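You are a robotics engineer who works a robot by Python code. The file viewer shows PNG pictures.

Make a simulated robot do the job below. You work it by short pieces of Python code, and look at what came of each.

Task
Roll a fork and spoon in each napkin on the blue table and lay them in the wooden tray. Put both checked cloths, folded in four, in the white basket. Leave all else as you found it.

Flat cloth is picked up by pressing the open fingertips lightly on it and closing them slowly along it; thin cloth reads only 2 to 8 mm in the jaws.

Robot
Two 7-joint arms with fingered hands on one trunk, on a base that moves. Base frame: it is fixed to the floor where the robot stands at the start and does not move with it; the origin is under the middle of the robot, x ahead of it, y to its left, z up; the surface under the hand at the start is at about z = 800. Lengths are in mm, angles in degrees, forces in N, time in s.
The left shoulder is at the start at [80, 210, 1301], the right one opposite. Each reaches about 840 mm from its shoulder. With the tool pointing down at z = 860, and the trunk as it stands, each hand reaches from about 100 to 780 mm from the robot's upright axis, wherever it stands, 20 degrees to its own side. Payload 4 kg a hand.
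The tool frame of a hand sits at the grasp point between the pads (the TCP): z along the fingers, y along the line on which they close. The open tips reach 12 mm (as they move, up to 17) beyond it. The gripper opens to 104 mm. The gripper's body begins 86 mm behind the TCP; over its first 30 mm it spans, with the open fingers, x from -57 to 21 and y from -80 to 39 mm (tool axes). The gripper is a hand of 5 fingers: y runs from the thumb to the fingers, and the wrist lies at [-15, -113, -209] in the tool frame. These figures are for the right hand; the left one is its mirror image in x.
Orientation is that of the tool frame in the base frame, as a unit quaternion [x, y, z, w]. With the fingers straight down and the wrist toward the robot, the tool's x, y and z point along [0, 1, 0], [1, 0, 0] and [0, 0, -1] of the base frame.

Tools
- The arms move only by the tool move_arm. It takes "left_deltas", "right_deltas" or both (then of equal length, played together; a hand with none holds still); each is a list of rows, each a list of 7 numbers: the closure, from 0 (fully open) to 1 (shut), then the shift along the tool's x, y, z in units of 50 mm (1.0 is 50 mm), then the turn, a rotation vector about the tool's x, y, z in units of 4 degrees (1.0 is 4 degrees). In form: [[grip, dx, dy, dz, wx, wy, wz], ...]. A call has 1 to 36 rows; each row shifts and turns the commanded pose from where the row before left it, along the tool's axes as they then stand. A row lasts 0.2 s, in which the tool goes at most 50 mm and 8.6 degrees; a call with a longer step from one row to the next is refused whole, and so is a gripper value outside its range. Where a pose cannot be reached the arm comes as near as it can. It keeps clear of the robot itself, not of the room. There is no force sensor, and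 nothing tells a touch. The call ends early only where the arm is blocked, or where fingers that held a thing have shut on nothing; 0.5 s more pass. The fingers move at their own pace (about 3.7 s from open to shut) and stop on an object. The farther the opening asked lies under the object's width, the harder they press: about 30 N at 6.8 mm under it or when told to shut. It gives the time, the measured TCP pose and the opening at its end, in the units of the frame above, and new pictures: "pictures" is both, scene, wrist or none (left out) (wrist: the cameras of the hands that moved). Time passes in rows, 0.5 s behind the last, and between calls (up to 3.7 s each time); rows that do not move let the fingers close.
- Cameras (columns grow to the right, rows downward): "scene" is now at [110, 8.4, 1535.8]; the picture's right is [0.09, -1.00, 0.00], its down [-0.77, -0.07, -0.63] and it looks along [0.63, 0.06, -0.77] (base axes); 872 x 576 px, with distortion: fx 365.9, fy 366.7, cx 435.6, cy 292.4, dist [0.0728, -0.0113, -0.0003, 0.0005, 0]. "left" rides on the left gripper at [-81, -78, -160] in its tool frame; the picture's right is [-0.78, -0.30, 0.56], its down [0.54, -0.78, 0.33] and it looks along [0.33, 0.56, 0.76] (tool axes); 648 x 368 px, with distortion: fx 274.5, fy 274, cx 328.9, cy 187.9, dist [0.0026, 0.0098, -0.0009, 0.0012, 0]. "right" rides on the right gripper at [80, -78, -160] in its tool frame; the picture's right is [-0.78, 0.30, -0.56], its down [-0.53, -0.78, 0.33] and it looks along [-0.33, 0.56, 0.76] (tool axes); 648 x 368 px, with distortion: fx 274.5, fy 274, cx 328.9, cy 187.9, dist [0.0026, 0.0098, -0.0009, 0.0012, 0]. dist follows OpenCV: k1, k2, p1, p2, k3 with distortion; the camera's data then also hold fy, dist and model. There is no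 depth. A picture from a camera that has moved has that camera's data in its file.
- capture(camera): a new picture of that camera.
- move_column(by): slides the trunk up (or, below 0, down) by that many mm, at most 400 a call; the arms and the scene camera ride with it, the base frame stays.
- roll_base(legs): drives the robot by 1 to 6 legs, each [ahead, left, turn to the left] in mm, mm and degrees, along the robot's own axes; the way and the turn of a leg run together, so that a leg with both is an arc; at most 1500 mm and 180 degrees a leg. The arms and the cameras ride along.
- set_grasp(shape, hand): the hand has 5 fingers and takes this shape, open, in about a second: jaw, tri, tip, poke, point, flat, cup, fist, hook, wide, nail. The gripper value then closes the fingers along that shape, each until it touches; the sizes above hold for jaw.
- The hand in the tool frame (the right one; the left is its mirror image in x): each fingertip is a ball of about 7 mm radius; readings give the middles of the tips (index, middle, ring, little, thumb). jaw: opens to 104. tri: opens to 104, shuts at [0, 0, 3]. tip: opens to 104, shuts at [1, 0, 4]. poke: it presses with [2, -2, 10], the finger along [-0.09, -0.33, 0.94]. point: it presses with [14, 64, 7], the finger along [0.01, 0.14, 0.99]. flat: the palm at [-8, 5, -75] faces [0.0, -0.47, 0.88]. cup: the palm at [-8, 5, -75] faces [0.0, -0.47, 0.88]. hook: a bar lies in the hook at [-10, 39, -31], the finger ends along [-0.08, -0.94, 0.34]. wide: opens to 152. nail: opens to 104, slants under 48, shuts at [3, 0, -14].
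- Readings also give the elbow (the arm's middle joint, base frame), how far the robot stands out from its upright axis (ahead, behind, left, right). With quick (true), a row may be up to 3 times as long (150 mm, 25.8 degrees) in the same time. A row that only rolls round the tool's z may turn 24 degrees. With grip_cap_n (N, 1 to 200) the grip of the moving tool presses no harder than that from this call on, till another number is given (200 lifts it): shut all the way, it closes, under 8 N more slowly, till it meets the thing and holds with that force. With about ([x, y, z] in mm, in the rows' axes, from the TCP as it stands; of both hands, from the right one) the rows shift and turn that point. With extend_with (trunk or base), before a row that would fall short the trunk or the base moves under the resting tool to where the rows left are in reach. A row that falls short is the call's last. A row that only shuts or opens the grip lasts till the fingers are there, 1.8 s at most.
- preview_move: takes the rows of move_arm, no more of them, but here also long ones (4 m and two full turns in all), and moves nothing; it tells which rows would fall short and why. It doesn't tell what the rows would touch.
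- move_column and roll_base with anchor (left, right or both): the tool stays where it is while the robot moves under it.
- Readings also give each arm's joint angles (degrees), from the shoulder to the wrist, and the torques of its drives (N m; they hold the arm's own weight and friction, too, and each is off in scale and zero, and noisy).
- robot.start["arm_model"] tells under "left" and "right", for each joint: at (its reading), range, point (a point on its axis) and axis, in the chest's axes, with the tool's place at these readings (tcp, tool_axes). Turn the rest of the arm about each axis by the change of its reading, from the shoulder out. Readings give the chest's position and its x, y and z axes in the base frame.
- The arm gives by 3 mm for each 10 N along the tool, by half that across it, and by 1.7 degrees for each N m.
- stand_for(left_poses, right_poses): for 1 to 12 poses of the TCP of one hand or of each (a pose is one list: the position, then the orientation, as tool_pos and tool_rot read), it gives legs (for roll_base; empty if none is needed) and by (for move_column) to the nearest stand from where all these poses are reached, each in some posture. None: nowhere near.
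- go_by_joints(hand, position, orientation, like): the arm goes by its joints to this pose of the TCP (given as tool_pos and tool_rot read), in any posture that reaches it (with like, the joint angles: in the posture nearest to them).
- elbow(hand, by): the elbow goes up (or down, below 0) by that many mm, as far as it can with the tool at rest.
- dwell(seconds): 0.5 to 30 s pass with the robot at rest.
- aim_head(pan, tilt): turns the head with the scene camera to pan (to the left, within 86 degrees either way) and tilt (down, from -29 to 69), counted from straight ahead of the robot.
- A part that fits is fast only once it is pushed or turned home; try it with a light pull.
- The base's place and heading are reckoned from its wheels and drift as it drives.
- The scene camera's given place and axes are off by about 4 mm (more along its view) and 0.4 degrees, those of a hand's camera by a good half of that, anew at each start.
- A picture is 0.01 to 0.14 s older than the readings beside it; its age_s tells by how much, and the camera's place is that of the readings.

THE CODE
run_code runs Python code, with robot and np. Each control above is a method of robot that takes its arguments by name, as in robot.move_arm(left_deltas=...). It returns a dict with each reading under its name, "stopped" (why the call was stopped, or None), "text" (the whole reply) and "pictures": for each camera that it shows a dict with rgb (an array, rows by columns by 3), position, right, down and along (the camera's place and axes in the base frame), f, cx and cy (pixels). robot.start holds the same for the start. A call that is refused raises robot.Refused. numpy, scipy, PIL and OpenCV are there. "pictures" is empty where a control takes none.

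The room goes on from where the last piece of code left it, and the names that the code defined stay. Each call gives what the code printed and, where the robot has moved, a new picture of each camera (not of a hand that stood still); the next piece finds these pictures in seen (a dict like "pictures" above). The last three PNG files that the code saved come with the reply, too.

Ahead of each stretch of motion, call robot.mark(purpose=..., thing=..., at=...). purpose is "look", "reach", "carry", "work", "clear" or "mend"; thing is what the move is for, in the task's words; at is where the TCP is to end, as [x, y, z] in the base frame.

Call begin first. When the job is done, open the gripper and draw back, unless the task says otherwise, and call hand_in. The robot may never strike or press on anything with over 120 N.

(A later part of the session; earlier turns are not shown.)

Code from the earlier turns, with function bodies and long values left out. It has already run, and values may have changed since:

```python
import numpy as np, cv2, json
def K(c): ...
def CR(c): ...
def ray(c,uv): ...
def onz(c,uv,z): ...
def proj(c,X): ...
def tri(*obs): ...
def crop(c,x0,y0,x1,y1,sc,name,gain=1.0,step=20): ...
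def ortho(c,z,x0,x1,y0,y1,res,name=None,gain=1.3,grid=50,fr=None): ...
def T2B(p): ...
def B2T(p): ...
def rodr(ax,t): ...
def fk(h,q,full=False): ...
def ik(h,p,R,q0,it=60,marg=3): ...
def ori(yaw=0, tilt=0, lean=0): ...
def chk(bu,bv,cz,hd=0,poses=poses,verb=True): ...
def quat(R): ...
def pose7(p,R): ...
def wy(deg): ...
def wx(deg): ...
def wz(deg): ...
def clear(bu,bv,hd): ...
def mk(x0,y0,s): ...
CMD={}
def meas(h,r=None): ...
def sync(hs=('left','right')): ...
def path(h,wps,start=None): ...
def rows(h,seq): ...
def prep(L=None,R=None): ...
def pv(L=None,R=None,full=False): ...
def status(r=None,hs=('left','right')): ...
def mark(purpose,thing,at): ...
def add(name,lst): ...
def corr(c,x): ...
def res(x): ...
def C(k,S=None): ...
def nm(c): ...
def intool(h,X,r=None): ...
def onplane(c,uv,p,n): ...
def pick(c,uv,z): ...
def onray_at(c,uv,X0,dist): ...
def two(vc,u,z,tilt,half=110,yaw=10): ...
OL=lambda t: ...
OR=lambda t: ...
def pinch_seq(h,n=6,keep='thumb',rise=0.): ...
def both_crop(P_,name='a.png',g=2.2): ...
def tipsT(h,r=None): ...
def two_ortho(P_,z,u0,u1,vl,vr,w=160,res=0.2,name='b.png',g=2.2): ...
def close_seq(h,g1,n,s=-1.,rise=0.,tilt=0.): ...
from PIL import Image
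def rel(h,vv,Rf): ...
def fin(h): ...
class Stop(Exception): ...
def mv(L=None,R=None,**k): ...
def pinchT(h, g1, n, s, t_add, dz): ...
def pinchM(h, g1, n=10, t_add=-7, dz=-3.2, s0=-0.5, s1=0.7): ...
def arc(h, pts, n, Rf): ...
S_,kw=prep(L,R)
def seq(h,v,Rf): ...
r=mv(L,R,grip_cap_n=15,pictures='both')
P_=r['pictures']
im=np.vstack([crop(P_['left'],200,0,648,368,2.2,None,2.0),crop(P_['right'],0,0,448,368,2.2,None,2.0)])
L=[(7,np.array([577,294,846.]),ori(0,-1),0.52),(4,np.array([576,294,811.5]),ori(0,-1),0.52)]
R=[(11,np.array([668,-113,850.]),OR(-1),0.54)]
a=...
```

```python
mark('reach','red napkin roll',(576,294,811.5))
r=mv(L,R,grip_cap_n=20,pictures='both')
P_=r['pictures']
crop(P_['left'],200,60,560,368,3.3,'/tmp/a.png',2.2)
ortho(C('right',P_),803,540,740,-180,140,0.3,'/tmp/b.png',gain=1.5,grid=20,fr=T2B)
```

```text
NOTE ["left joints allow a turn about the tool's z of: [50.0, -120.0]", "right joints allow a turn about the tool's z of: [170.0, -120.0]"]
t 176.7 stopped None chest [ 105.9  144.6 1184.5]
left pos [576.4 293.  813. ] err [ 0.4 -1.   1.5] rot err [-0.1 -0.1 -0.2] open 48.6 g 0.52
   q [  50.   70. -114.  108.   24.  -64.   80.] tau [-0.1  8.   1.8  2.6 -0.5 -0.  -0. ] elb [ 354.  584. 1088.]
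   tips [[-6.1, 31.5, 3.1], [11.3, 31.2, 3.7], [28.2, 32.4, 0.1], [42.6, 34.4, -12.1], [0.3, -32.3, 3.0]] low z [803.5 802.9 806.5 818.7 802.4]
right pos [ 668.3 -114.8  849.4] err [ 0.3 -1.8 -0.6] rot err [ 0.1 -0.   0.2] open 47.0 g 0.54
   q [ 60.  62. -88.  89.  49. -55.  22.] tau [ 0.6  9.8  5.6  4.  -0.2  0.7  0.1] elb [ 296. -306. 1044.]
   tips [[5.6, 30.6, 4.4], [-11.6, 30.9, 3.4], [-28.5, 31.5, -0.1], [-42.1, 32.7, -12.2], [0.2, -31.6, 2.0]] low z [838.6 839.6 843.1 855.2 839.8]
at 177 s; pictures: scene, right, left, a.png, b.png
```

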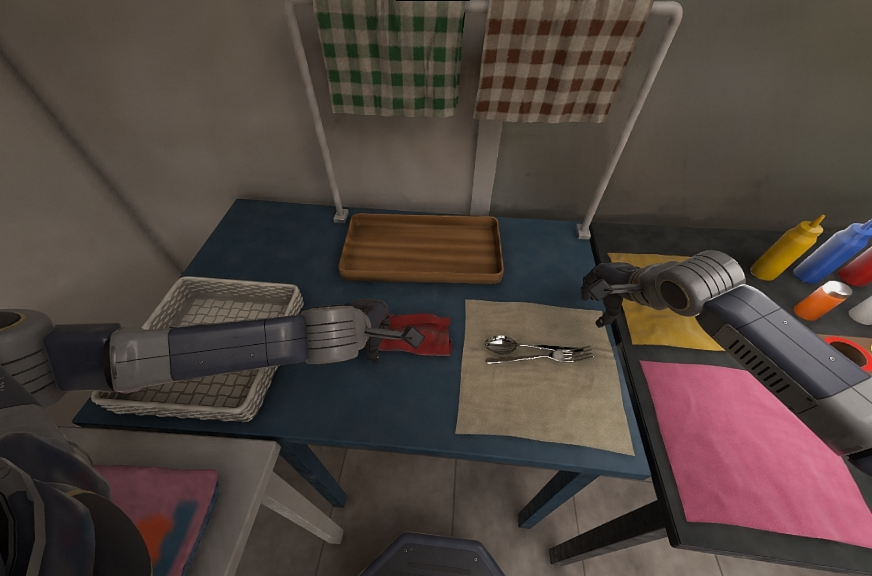

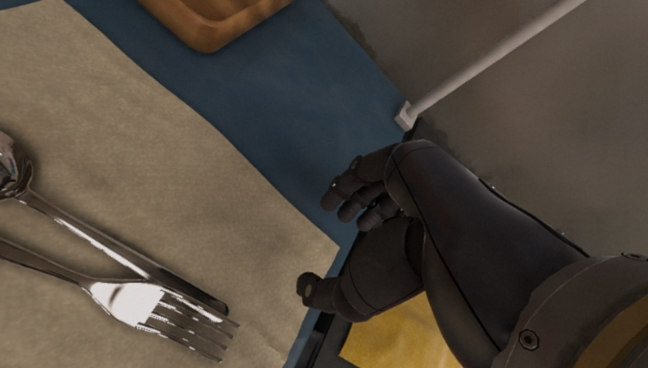

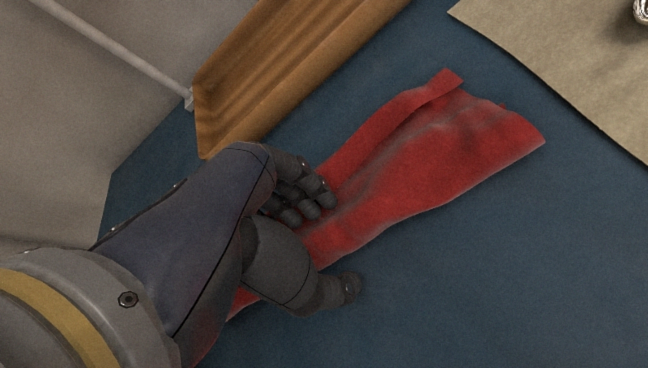

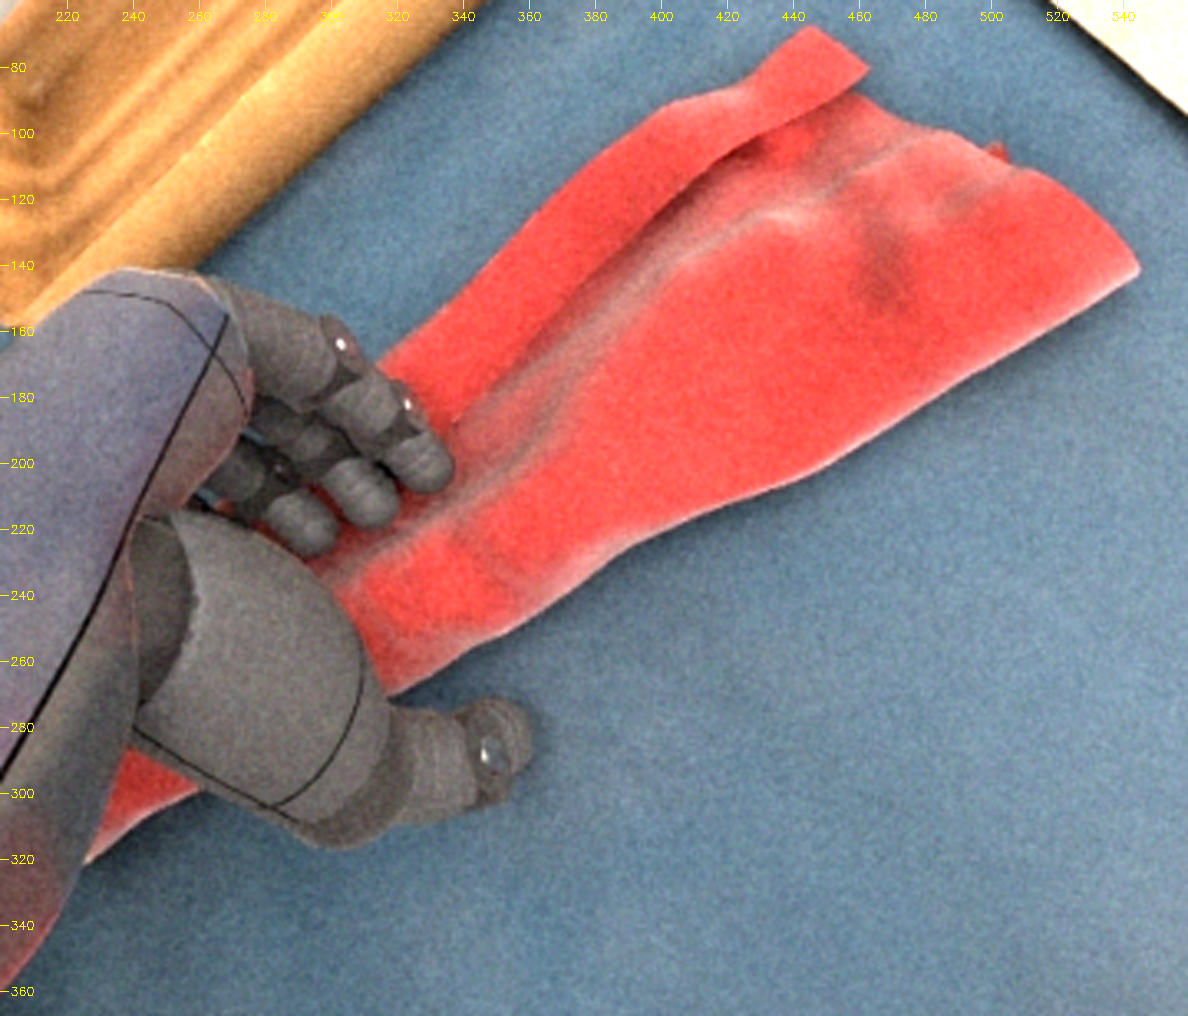

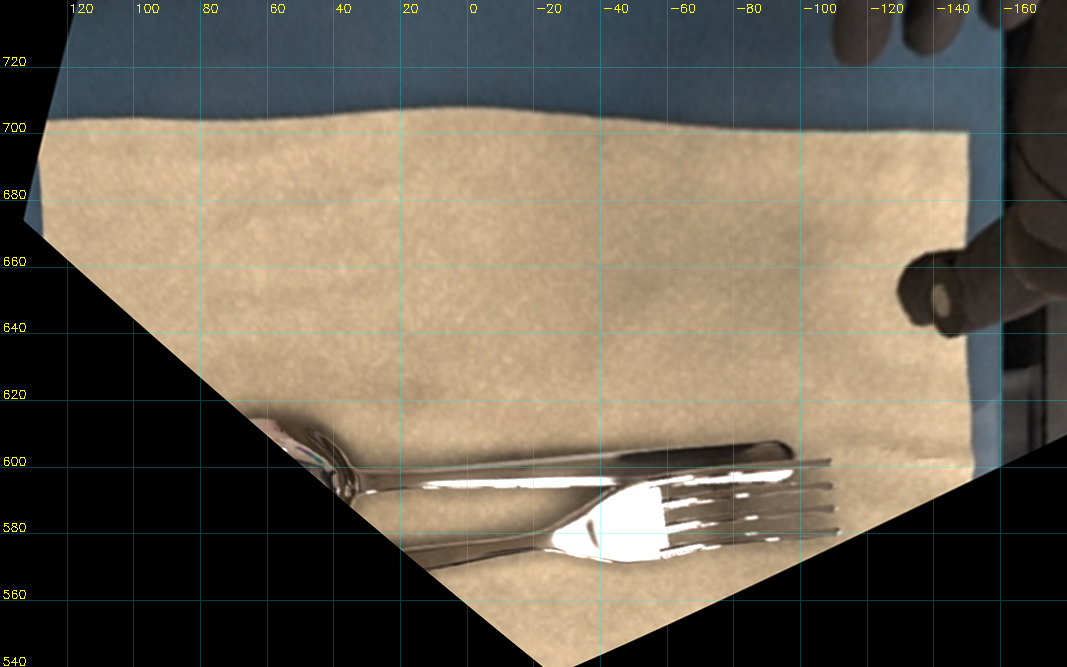

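```python
mark('carry','red napkin roll',(885,237,822))
p,Rm=CMD['left']
s=[(p+[1.0*i/8,0,-2.2*min(1,i/5)],ori(0,-1-4*i/8),0.52+0.48*i/8) for i in range(1,9)]
s+=[s[-1]]*3
r=mv(s,None,grip_cap_n=20,pictures='wrist');r1=r
p,Rm=CMD['left']
r=mv([(5,p+[0,0,30],Rm,1.)],None,pictures='both')
P_=r['pictures']
Image.fromarray(np.vstack([crop(r1['pictures']['left'],200,40,600,368,2.2,None,2.2),crop(P_['left'],200,40,600,368,2.2,None,2.2)])).save('/tmp/a.png')
S={k:robot.capture(camera=k)['pictures'][k] for k in ('scene','left','right')}
crop(S['scene'],270,270,500,400,5,'/tmp/b.png',1.8);status()
```

```text
NOTE ["left joints allow a turn about the tool's z of: [60.0, -110.0]"]
t 179.2 stopped None chest [ 105.5  144.8 1184.5]
left pos [577.5 292.6 812.4] err [ 0.5 -1.4  3.1] rot err [ 0.1  0.  -0.4] open 15.1 g 1.0
   q [  52.   68. -116.  109.   16.  -64.   83.] tau [ 0.1  7.5  0.5  2.9  0.1  0.1 -0.1] elb [ 346.  585. 1078.]
   tips [[-5.9, 15.2, 4.0], [10.2, 13.0, 2.5], [27.9, 12.5, 1.4], [42.4, 12.8, -11.2], [-2.4, -7.9, 0.1]] low z [802.7 804.1 805.1 817.7 804.6]
NOTE ["left joints allow a turn about the tool's z of: [50.0, -110.0]"]
t 181.4 stopped None chest [ 106.3  145.  1184. ]
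left pos [577.7 294.2 838.9] err [ 0.7  0.2 -0.4] rot err [ 0.1  0.2 -0.2] open 5.1 g 1.0
   q [  52.   71. -113.  112.   21.  -66.   81.] tau [-0.1  8.6  2.4  3.1 -0.9  0.2 -0. ] elb [ 350.  590. 1094.]
   tips [[-7.7, 12.0, 5.5], [11.7, 9.5, 4.5], [26.6, 7.6, -1.2], [43.1, 6.8, -12.7], [-2.5, -4.1, 0.5]] low z [827.4 828.2 833.8 845.2 831.1]
t 181.4 stopped None chest [ 106.3  145.  1184. ]
left pos [577.7 294.2 838.9] err [ 0.7  0.2 -0.4] rot err [ 0.1  0.2 -0.2] open 5.1 g 1.0
   q [  52.   71. -113.  112.   21.  -66.   81.] tau [-0.1  8.6  2.4  3.1 -0.9  0.2 -0. ] elb [ 350.  590. 1094.]
   tips [[-7.7, 12.0, 5.5], [11.7, 9.5, 4.5], [26.6, 7.6, -1.2], [43.1, 6.8, -12.7], [-2.5, -4.1, 0.5]] low z [827.4 828.2 833.8 845.2 831.1]
right pos [ 667.8 -113.9  849.9] err [-0.2 -0.9 -0.1] rot err [ 0.1 -0.1  0.2] open 47.0 g 0.54
   q [ 60.  62. -88.  89.  49. -55.  22.] tau [ 0.4  9.4  5.8  3.6 -0.1  0.7  0. ] elb [ 296. -306. 1044.]
   tips [[5.6, 30.6, 4.4], [-11.6, 30.9, 3.4], [-28.5, 31.5, -0.1], [-42.1, 32.7, -12.2], [0.2, -31.6, 2.0]] low z [839.1 840.1 843.7 855.8 840.3]
at 182 s; pictures: scene, left, a.png, b.png
```

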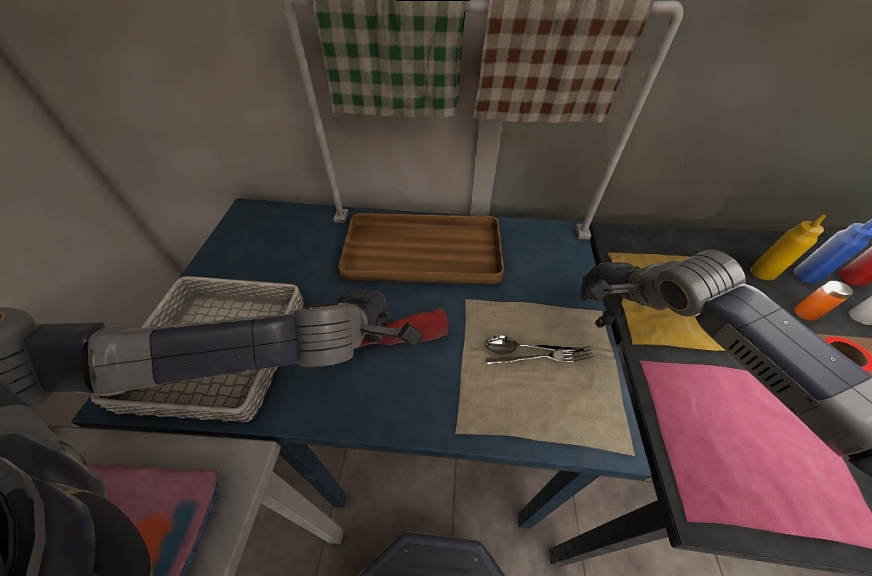

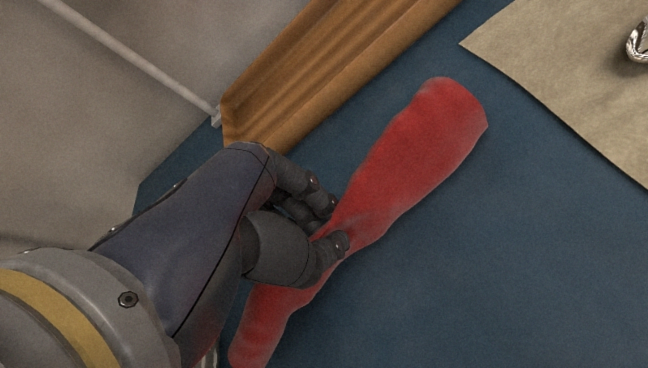

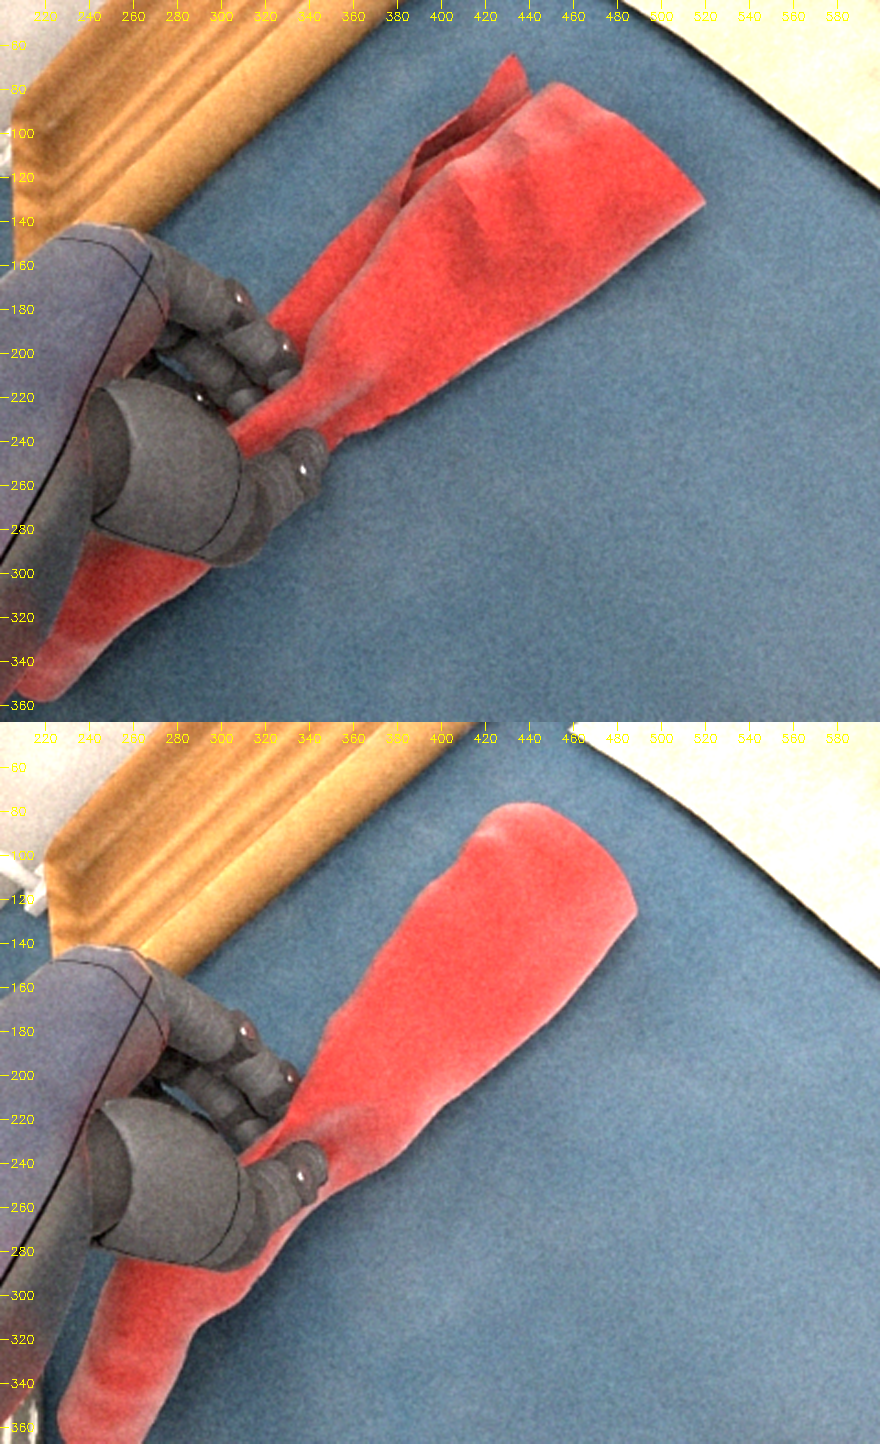

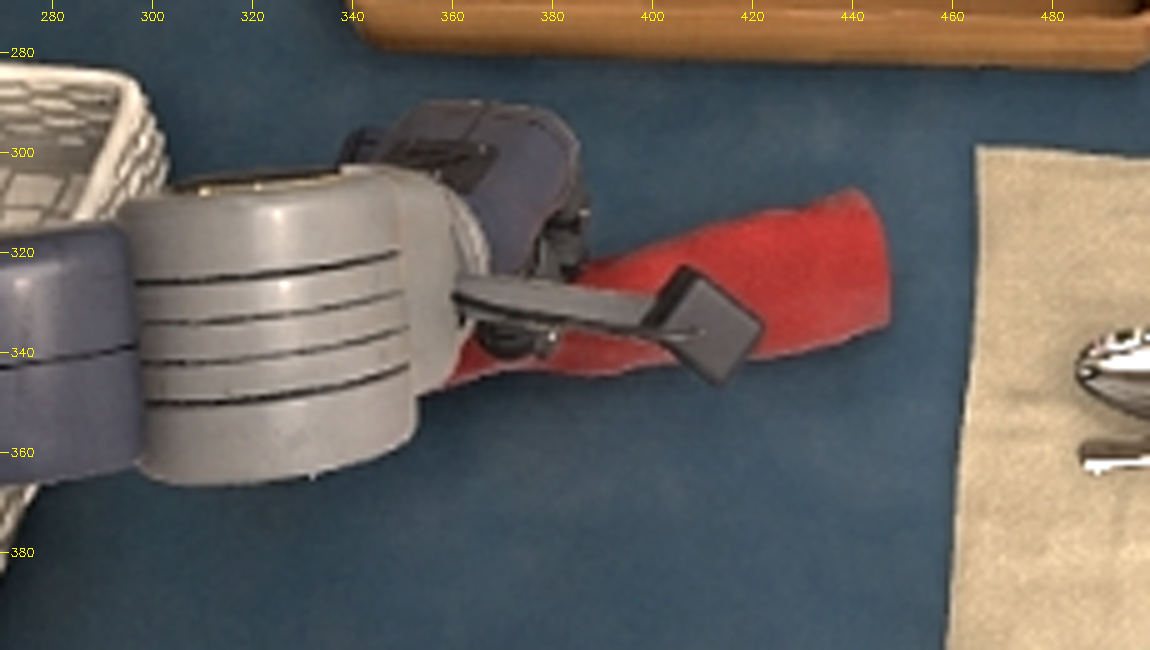

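```python
crop(S['left'],280,50,520,290,5,'/tmp/a.png',2.0,step=10)
crop(S['left'],190,200,370,368,6,'/tmp/c.png',2.4,step=10)
crop(S['scene'],350,290,470,360,10,'/tmp/b.png',2.0,step=10)
for a,b in (((488,127),(447.5,334)),((440,77),(440,307.5))):
    X,e=tri((C('left',S),a),(C('scene',S),b));print(B2T(X).round(1),e)
```

```text
[617.6 162.  794.8] [0.2, 0.2]
[634.5 177.3 854. ] [3.6, 3.6]
at 182 s; pictures: a.png, c.png, b.png
```

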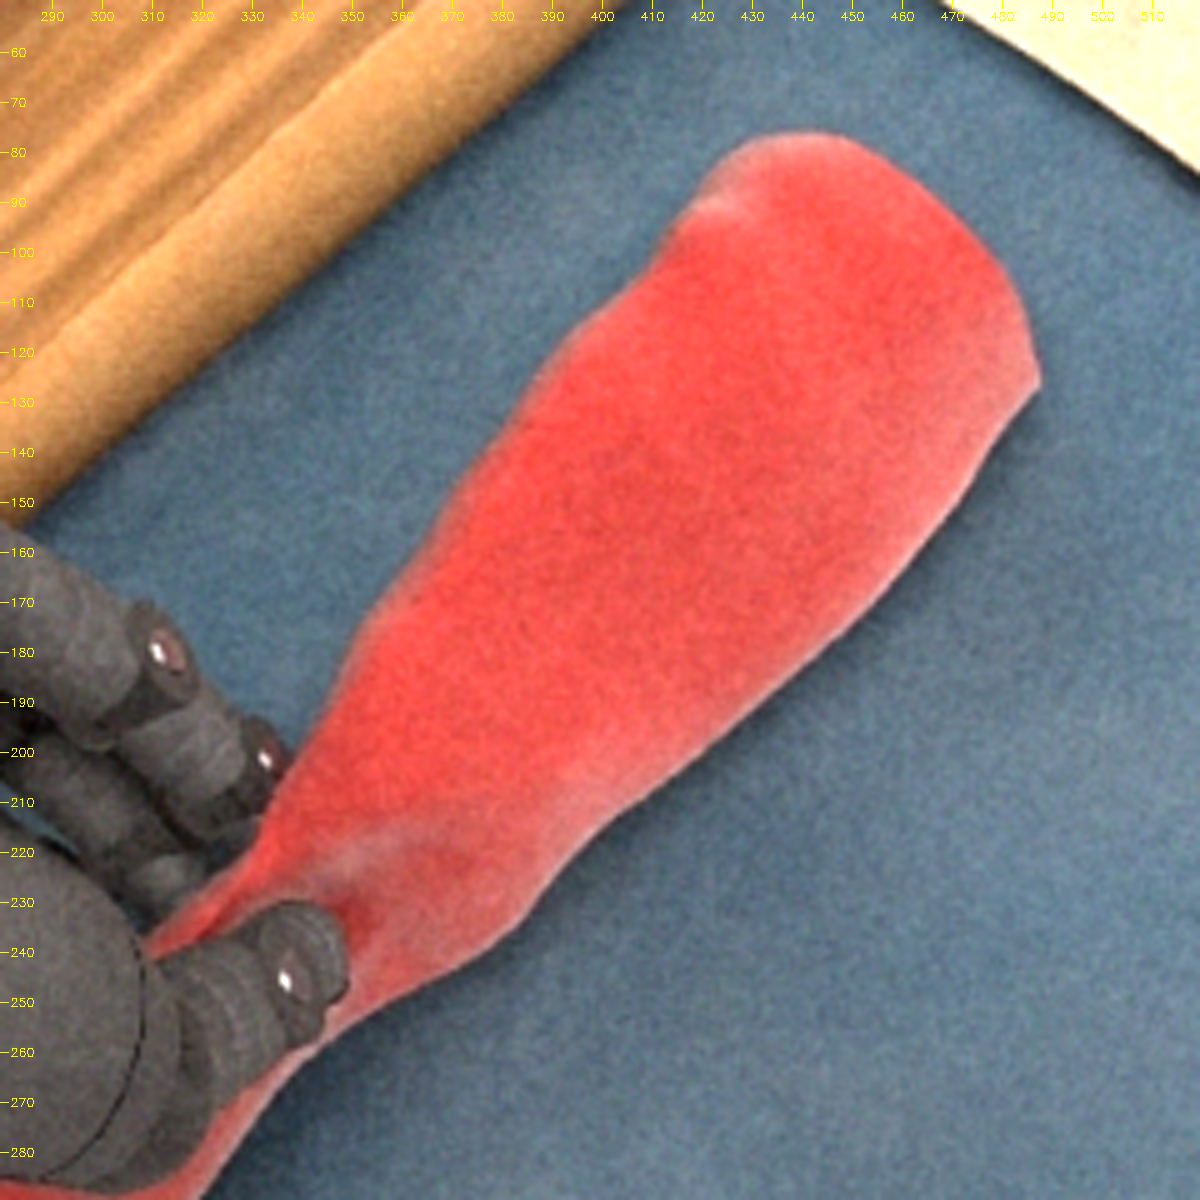

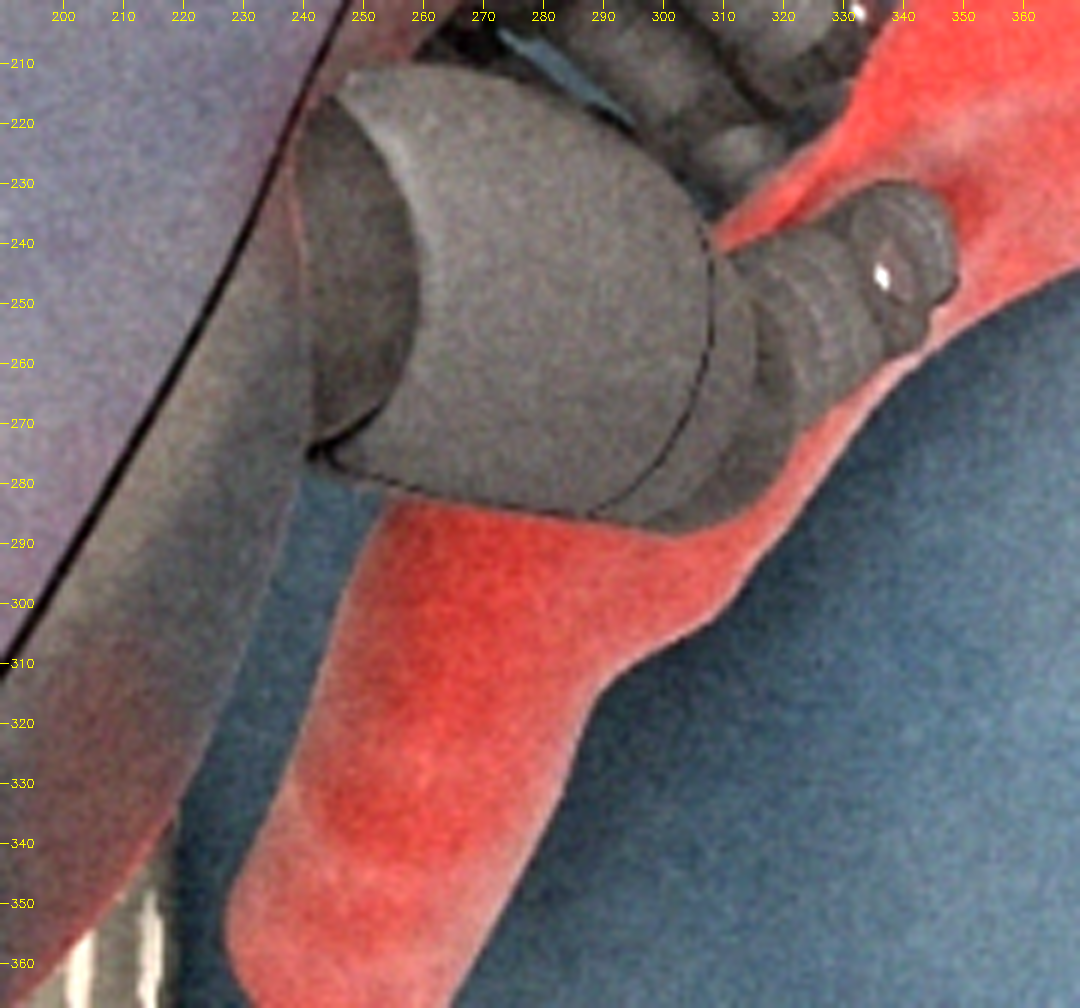

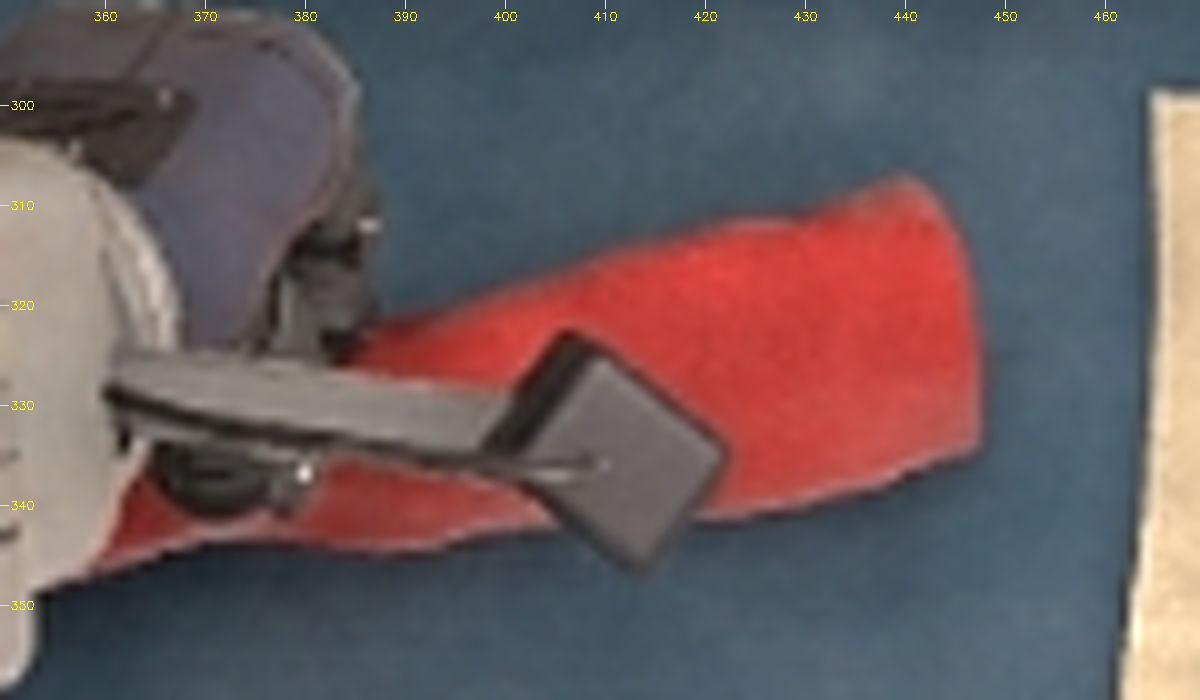

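```python
r=mv([(6,np.array([585,290,868.]),ori(-6,-6),1.)],None,pictures='both')
S={k:robot.capture(camera=k)['pictures'][k] for k in ('scene','left','right')}
crop(S['left'],190,30,540,368,3.4,'/tmp/a.png',2.0,step=10)
crop(S['scene'],290,270,470,370,7,'/tmp/b.png',2.0,step=10)
```

```text
NOTE ["left joints allow a turn about the tool's z of: [40.0, -110.0]"]
t 183.4 stopped None chest [ 106.3  145.  1184.2]
left pos [585.7 290.7 868.3] err [0.7 0.7 0.3] rot err [ 0.1  0.2 -0. ] open 4.6 g 1.0
   q [  53.   76. -110.  114.   27.  -62.   76.] tau [-0.9  8.8  2.7  3.  -1.   0.4 -0. ] elb [ 350.  597. 1119.]
   tips [[-7.7, 12.3, 4.4], [11.7, 9.5, 4.5], [27.4, 6.2, -1.7], [42.9, 5.4, -12.8], [-4.5, -2.3, 0.7]] low z [858.1 857.8 863.6 874.6 860.4]
at 184 s; pictures: scene, left, a.png, b.png
```

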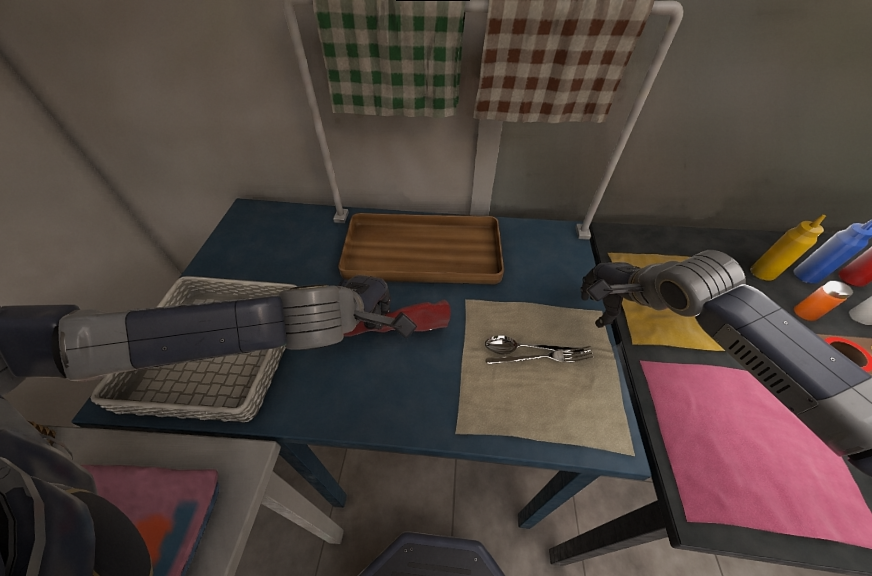

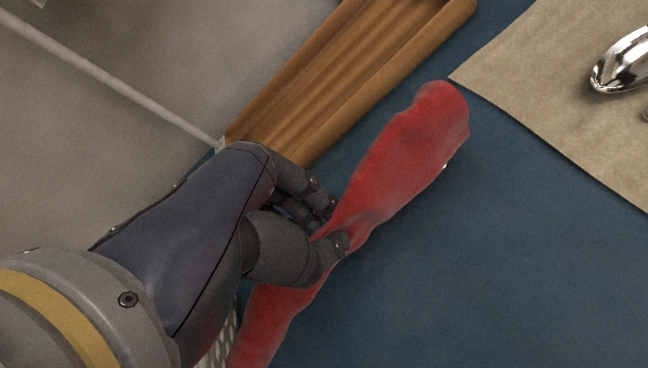

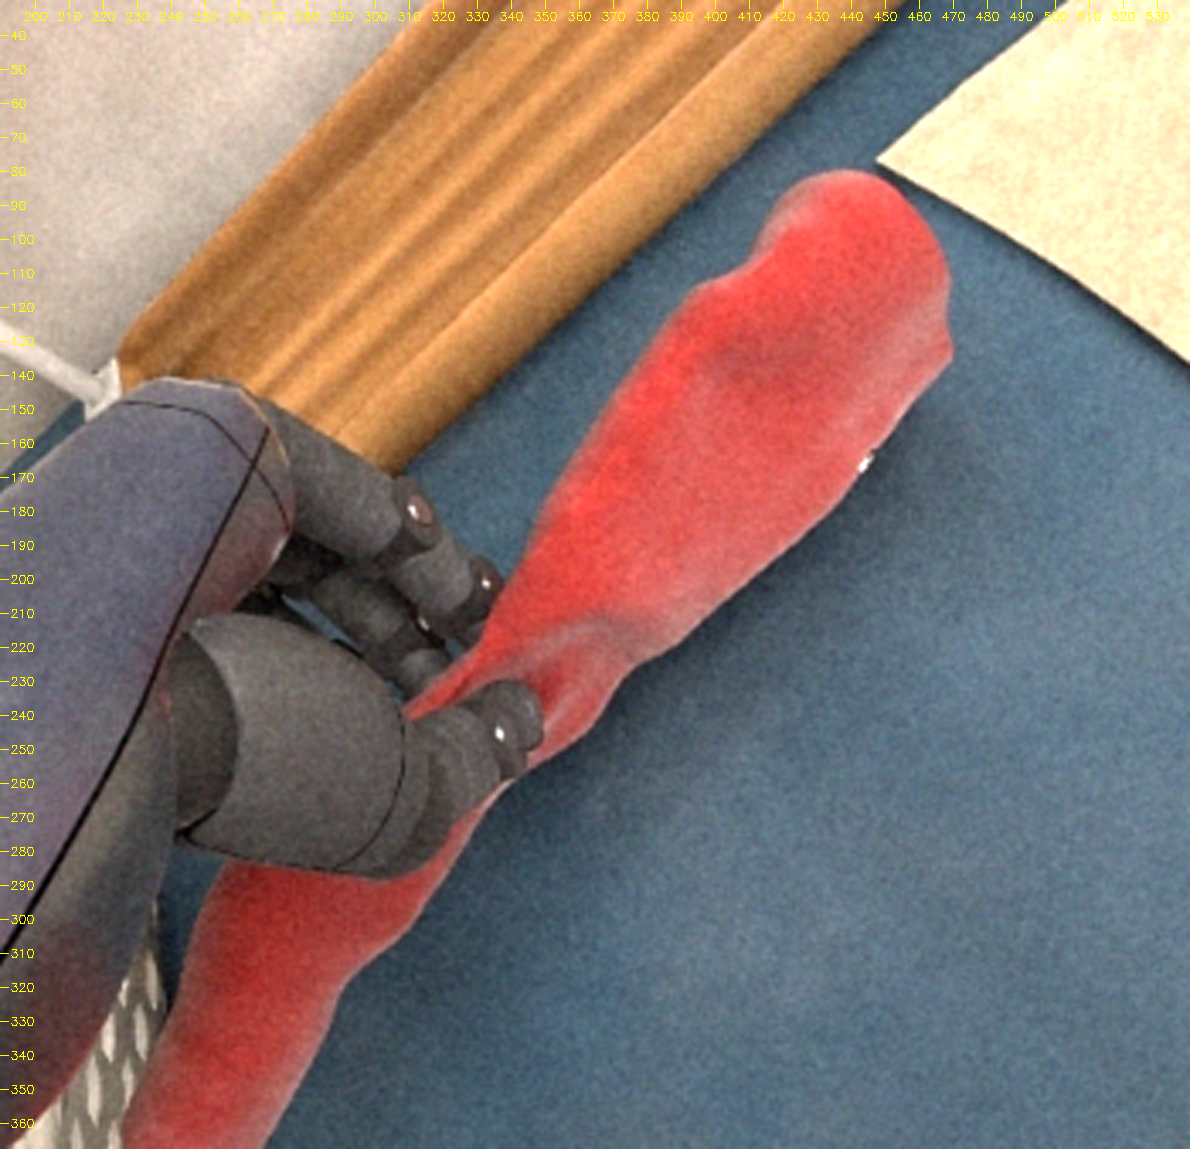

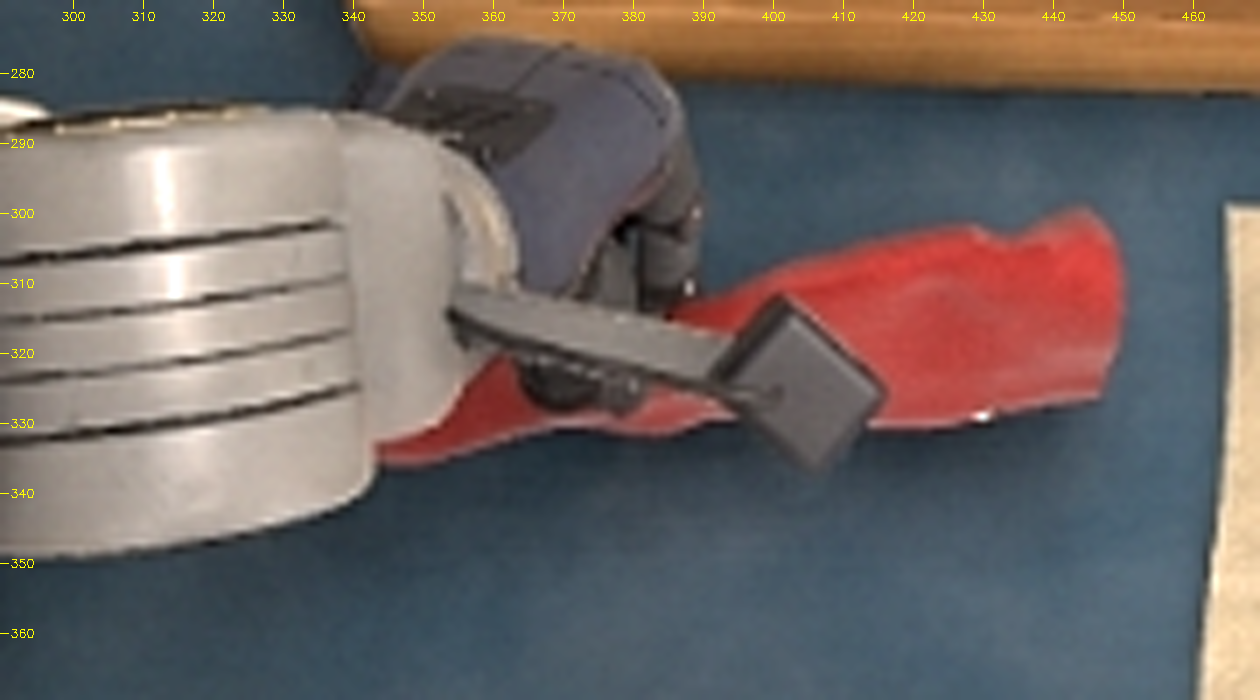

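```python
for a,b in (((444,165),(429.7,329)),((469.5,133),(446.5,326)),((438,80),(443.5,299.5))):
    X,e=tri((C('left',S),a),(C('scene',S),b));print(B2T(X).round(1),e)
crop(S['left'],400,120,490,210,10,'/tmp/a.png',1.6,step=10)
print(r['left_torques'] if 'left_torques' in r else [k for k in r])
```

```text
[606.3 196.5 827. ] [0.7, 0.7]
[621.2 165.  819.6] [0.7, 0.7]
[628.4 171.1 886.2] [4.3, 4.3]
['stopped', 'text', 'time', 'left_tool_pos', 'left_tool_rot', 'left_opening', 'left_shape', 'left_fingertips', 'left_joint angles', 'left_joint torques', 'left_elbow', 'right_tool_pos', 'right_tool_rot', 'right_opening', 'right_shape', 'right_fingertips', 'right_joint angles', 'right_joint torques', 'right_elbow', "left joints allow a turn about the tool's z of", 'trunk travel left (down, up)', 'robot x, y, heading', 'stands out', 'chest position', 'chest axes', 'head pan, tilt', 'pictures']
at 184 s; pictures: a.png
```

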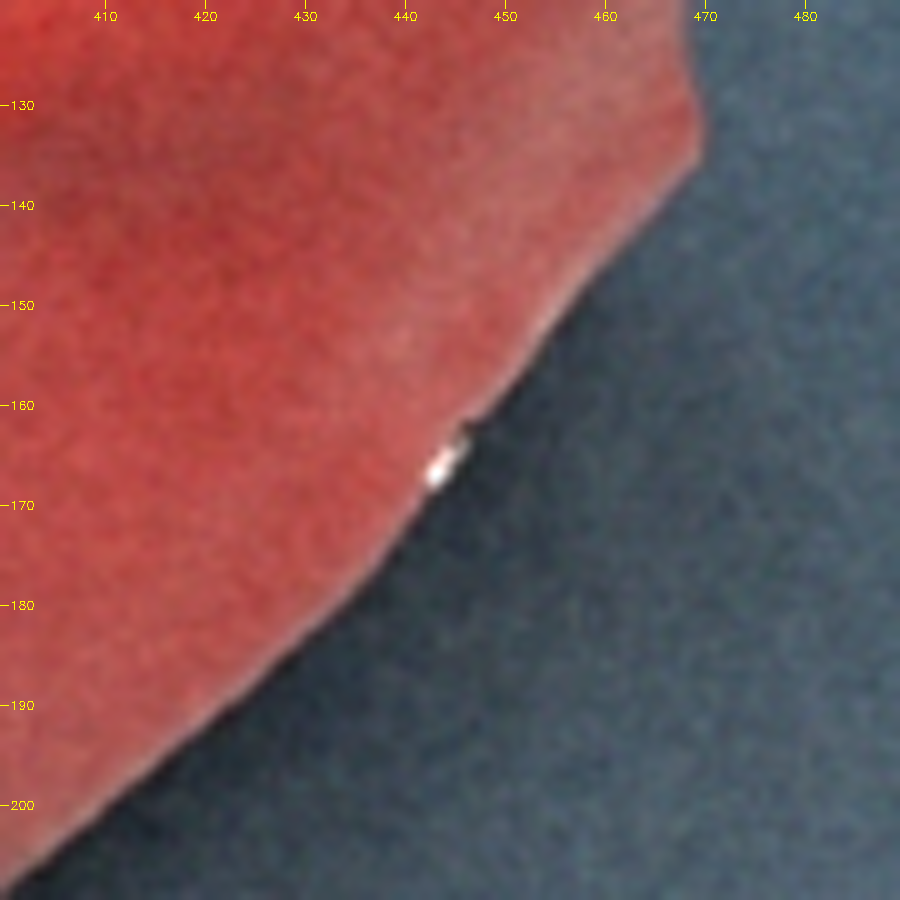

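```python
from scipy.interpolate import PchipInterpolator as PI
def path(pts,n,g,ease=0.7,Rf=ori):
    # pts rows: u,v,z,yaw,tilt(,lean)
    pts=np.array(pts,float)
    d=np.r_[0,np.cumsum(np.linalg.norm(np.diff(pts[:,:3],axis=0),axis=1)+1e-6)];f=PI(d,pts)
    x=np.linspace(0,1,n+1)[1:];s=(1-ease)*x+ease*(3*x**2-2*x**3)
    return [(f(t*d[-1])[:3],Rf(*f(t*d[-1])[3:]),g) for t in s]
L=path([(585,290,868,-6,-6),(640,280,910,-9,-9),(760,252,925,-14,-15),(820,240,895,-15,-18),(848,238,870,-15,-19),(880,237,860,-15,-20),(886,237,845,-15,-20)],21,1.)
pv(L)
r=mv(L,None,pictures='both')
P_=r['pictures']
crop(P_['left'],150,0,560,368,3,'/tmp/a.png',2.0,step=20)
crop(P_['scene'],320,170,520,300,6,'/tmp/b.png',2.0,step=10)
```

```text
left_deltas 21 max step 23.1 1.5
every row is in reach
left fingertips at the last pose, as now bent (base frame): [[925.0, -11.0, 845.0], [931.0, 7.0, 844.0], [937.0, 24.0, 848.0], [940.0, 39.0, 858.0], [913.0, 1.0, 843.0]]
NOTE ["left joints allow a turn about the tool's z of: [0.0, 0.0]"]
t 192.9 stopped None chest [ 107.2  144.5 1184.9]
left pos [886.2 236.4 845.1] err [ 0.2 -0.6  0.1] rot err [-0.1 -0.1 -0.3] open 4.3 g 1.0
   q [  12.   74. -102.   34.   62.  -15.   34.] tau [ 0.1 16.4  1.7  1.1 -0.2  1.1  0. ] elb [ 465.  431. 1107.]
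   tips [[-7.7, 12.3, 4.4], [11.7, 9.5, 4.5], [26.9, 7.1, -0.6], [42.9, 5.4, -12.8], [-4.5, -2.3, 0.7]] low z [838.2 837.1 841.1 851.9 836.7]
at 193 s; pictures: scene, left, a.png, b.png
```

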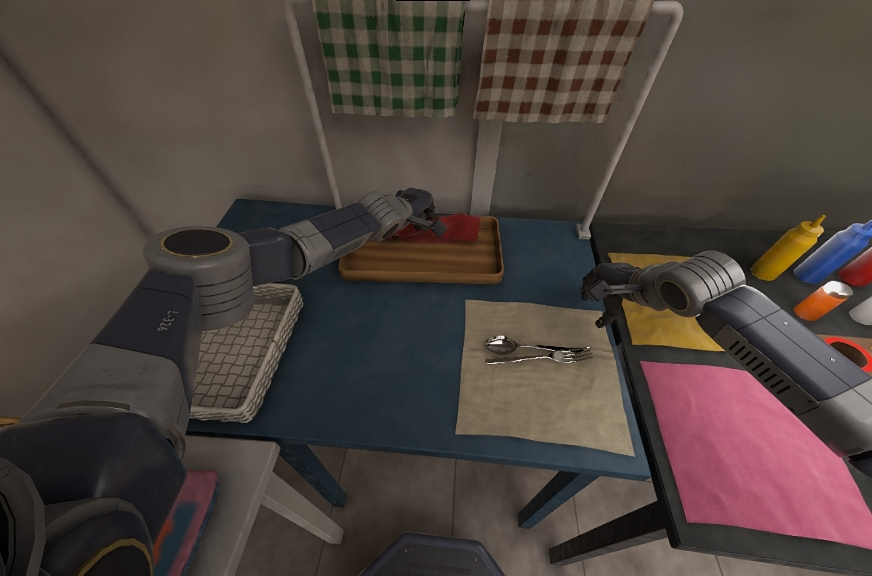

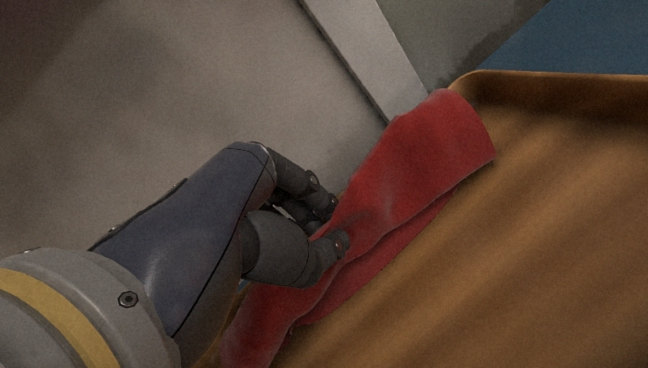

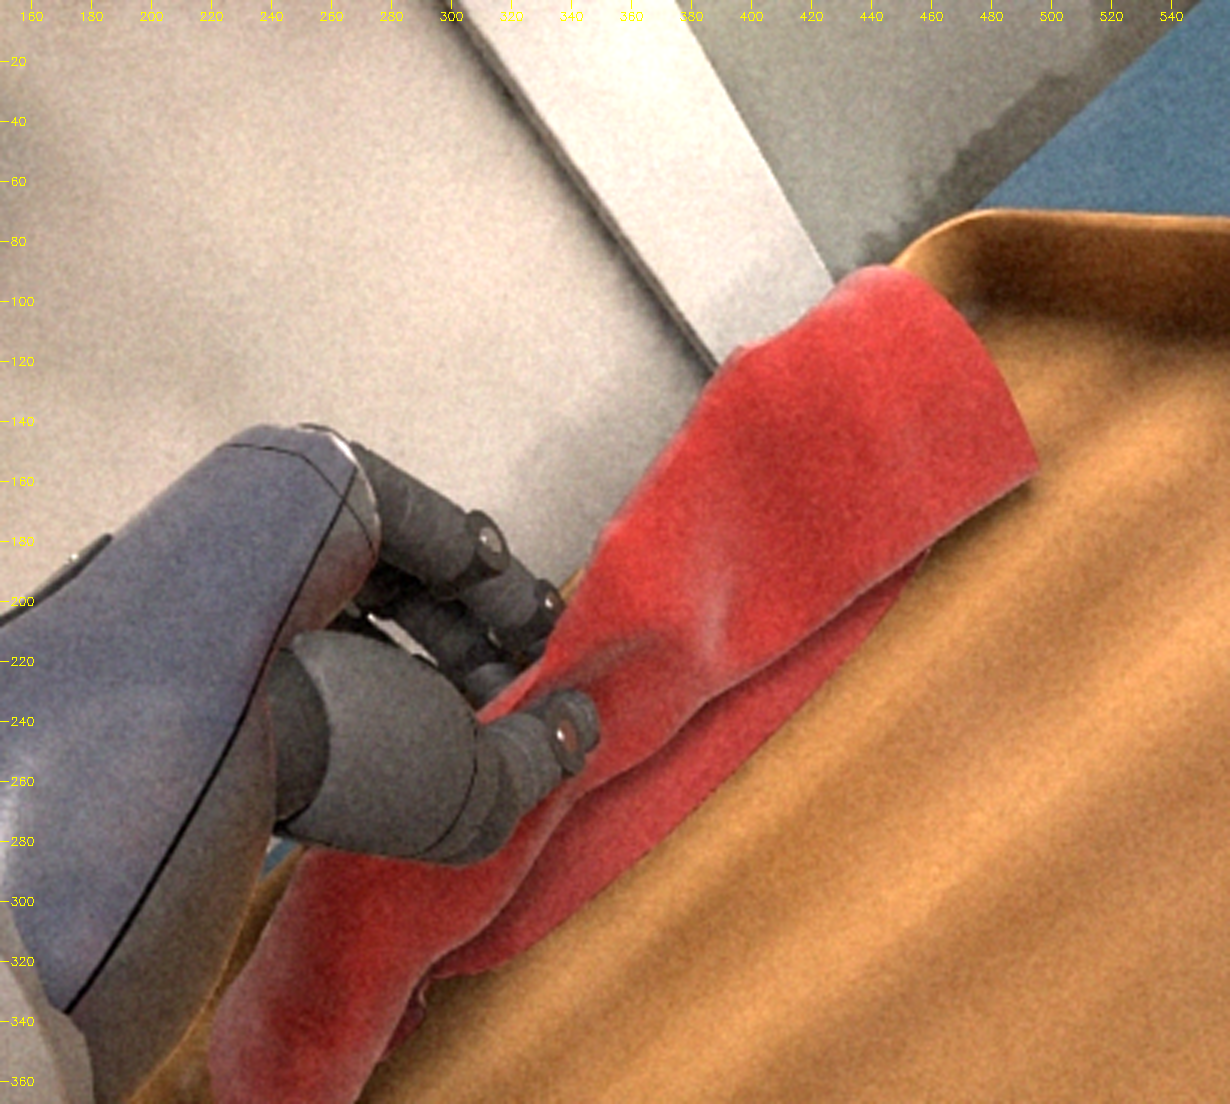

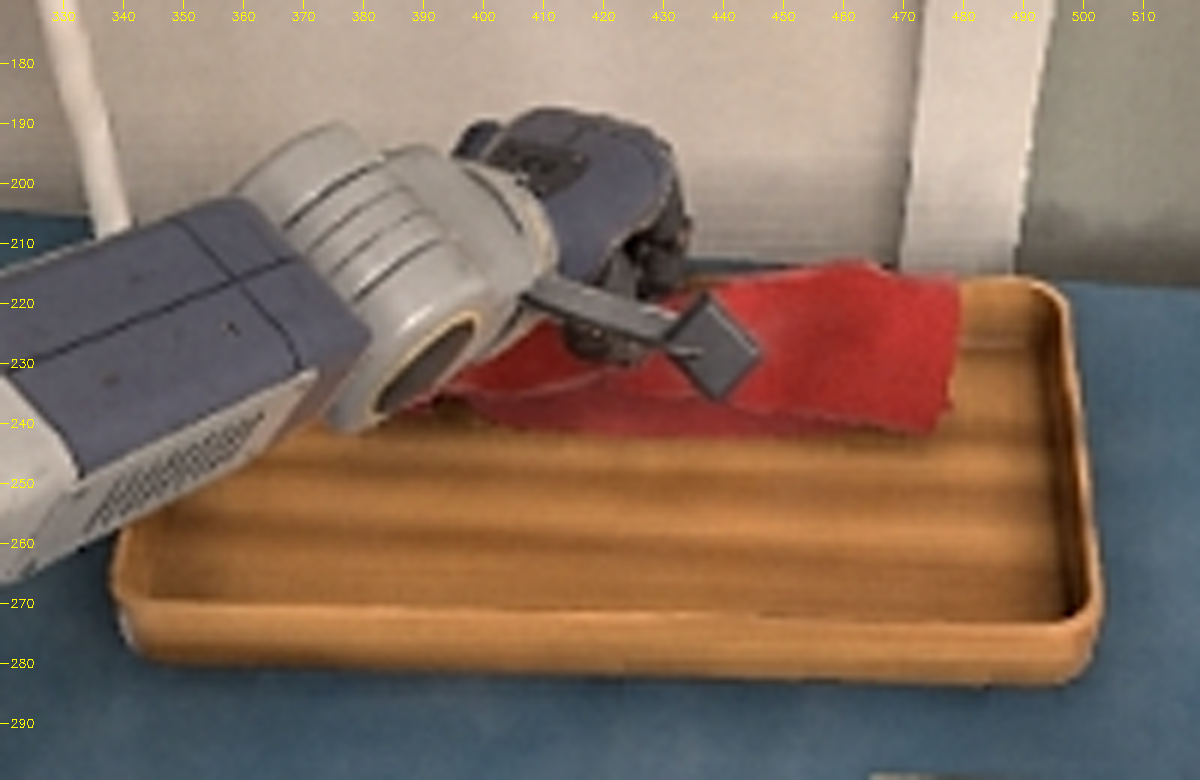

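```python
r=mv([(3,np.array([883,237,829.]),ori(-13,-20),1.)],None)
mark('clear','red napkin roll',(860,237,885))
L=[(4,np.array([883,237,829.]),ori(-13,-20),0.68),(4,np.array([862,236,886.]),ori(-13,-18),0.6)]
pv(L)
r=mv(L,None,pictures='both');r1=r
crop(r1['pictures']['left'],150,0,560,368,3,'/tmp/a.png',2.0,step=20)
```

```text
Traceback (most recent call last):
  File "code102", line 1, in <module>
    r=mv([(3,np.array([883,237,829.]),ori(-13,-20),1.)],None)
  File "code86", line 9, in mv
    r=_mv(L,R,**k)
  File "code11", line 51, in mv
    S,kw=prep(L,R)
         ~~~~^^^^^
  File "code11", line 31, in prep
    S={h:(path(h,w) if len(w[0])==4 else w) for h,w in (('left',L),('right',R)) if w}
          ~~~~^^^^^
TypeError: path() missing 1 required positional argument: 'g'
at 193 s; pictures: none, as the robot has not moved
```

```python
import linecache
spl=path
src=''.join(linecache.getlines('code11'))
exec(src[src.index('def path('):src.index('def rows(')])
r=mv([(3,np.array([883,237,829.]),ori(-13,-20),1.)],None)
mark('clear','red napkin roll',(670,98,845))
L=[(4,np.array([883,237,829.]),ori(-13,-20),0.68),(4,np.array([860,236,886.]),ori(-13,-18),0.6),(5,np.array([740,150,895.]),OL(-7),0.54),(4,np.array([668,98,845.]),OL(-1),0.54)]
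pv(L)
r=mv(L,None,pictures='both');P_=r['pictures']
S={k:robot.capture(camera=k)['pictures'][k] for k in ('scene','left','right')}
two_ortho(S,803,540,730,65,-85,w=200,res=0.27,name='/tmp/b.png',g=1.5)
crop(S['scene'],320,170,520,300,6,'/tmp/a.png',2.0,step=10)
```

```text
NOTE ["left joints allow a turn about the tool's z of: [0.0, -60.0]"]
t 194.0 stopped None chest [ 107.1  144.4 1184.9]
left pos [883.3 236.5 829.4] err [ 0.3 -0.5  0.4] rot err [-0.1 -0.1 -0.1] open 4.3 g 1.0
   q [  11.   72. -101.   33.   51.  -16.   43.] tau [-0.6 15.   1.3  0.5 -0.1  0.9 -0.1] elb [ 462.  426. 1096.]
   tips [[-8.7, 13.4, 6.0], [11.7, 9.5, 4.5], [26.9, 7.1, -0.6], [42.9, 5.4, -12.8], [-4.5, -2.3, 0.7]] low z [821.4 821.4 825.3 836.2 821. ]
left_deltas 17 max step 36.2 2.9
every row is in reach
left fingertips at the last pose, as now bent (base frame): [[680.0, -89.0, 840.0], [684.0, -70.0, 841.0], [689.0, -54.0, 846.0], [694.0, -39.0, 857.0], [667.0, -78.0, 844.0]]
NOTE ["left joints allow a turn about the tool's z of: [40.0, -90.0]"]
t 199.4 stopped None chest [ 106.7  143.9 1184.1]
left pos [668.2  98.1 845.5] err [0.2 0.1 0.5] rot err [0.  0.  0.1] open 47.5 g 0.54
   q [   8.   78. -102.   76.   43.  -61.   75.] tau [-0.2 12.6  2.8  1.3 -0.7  0.3 -0.1] elb [ 474.  415. 1126.]
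   tips [[-6.0, 30.7, 4.1], [10.9, 31.5, 3.9], [27.9, 30.7, -0.2], [42.9, 34.4, -11.3], [0.1, -31.9, 2.9]] low z [834.9 835.2 839.3 850.5 835.1]
at 199 s; pictures: scene, left, b.png, a.png
```

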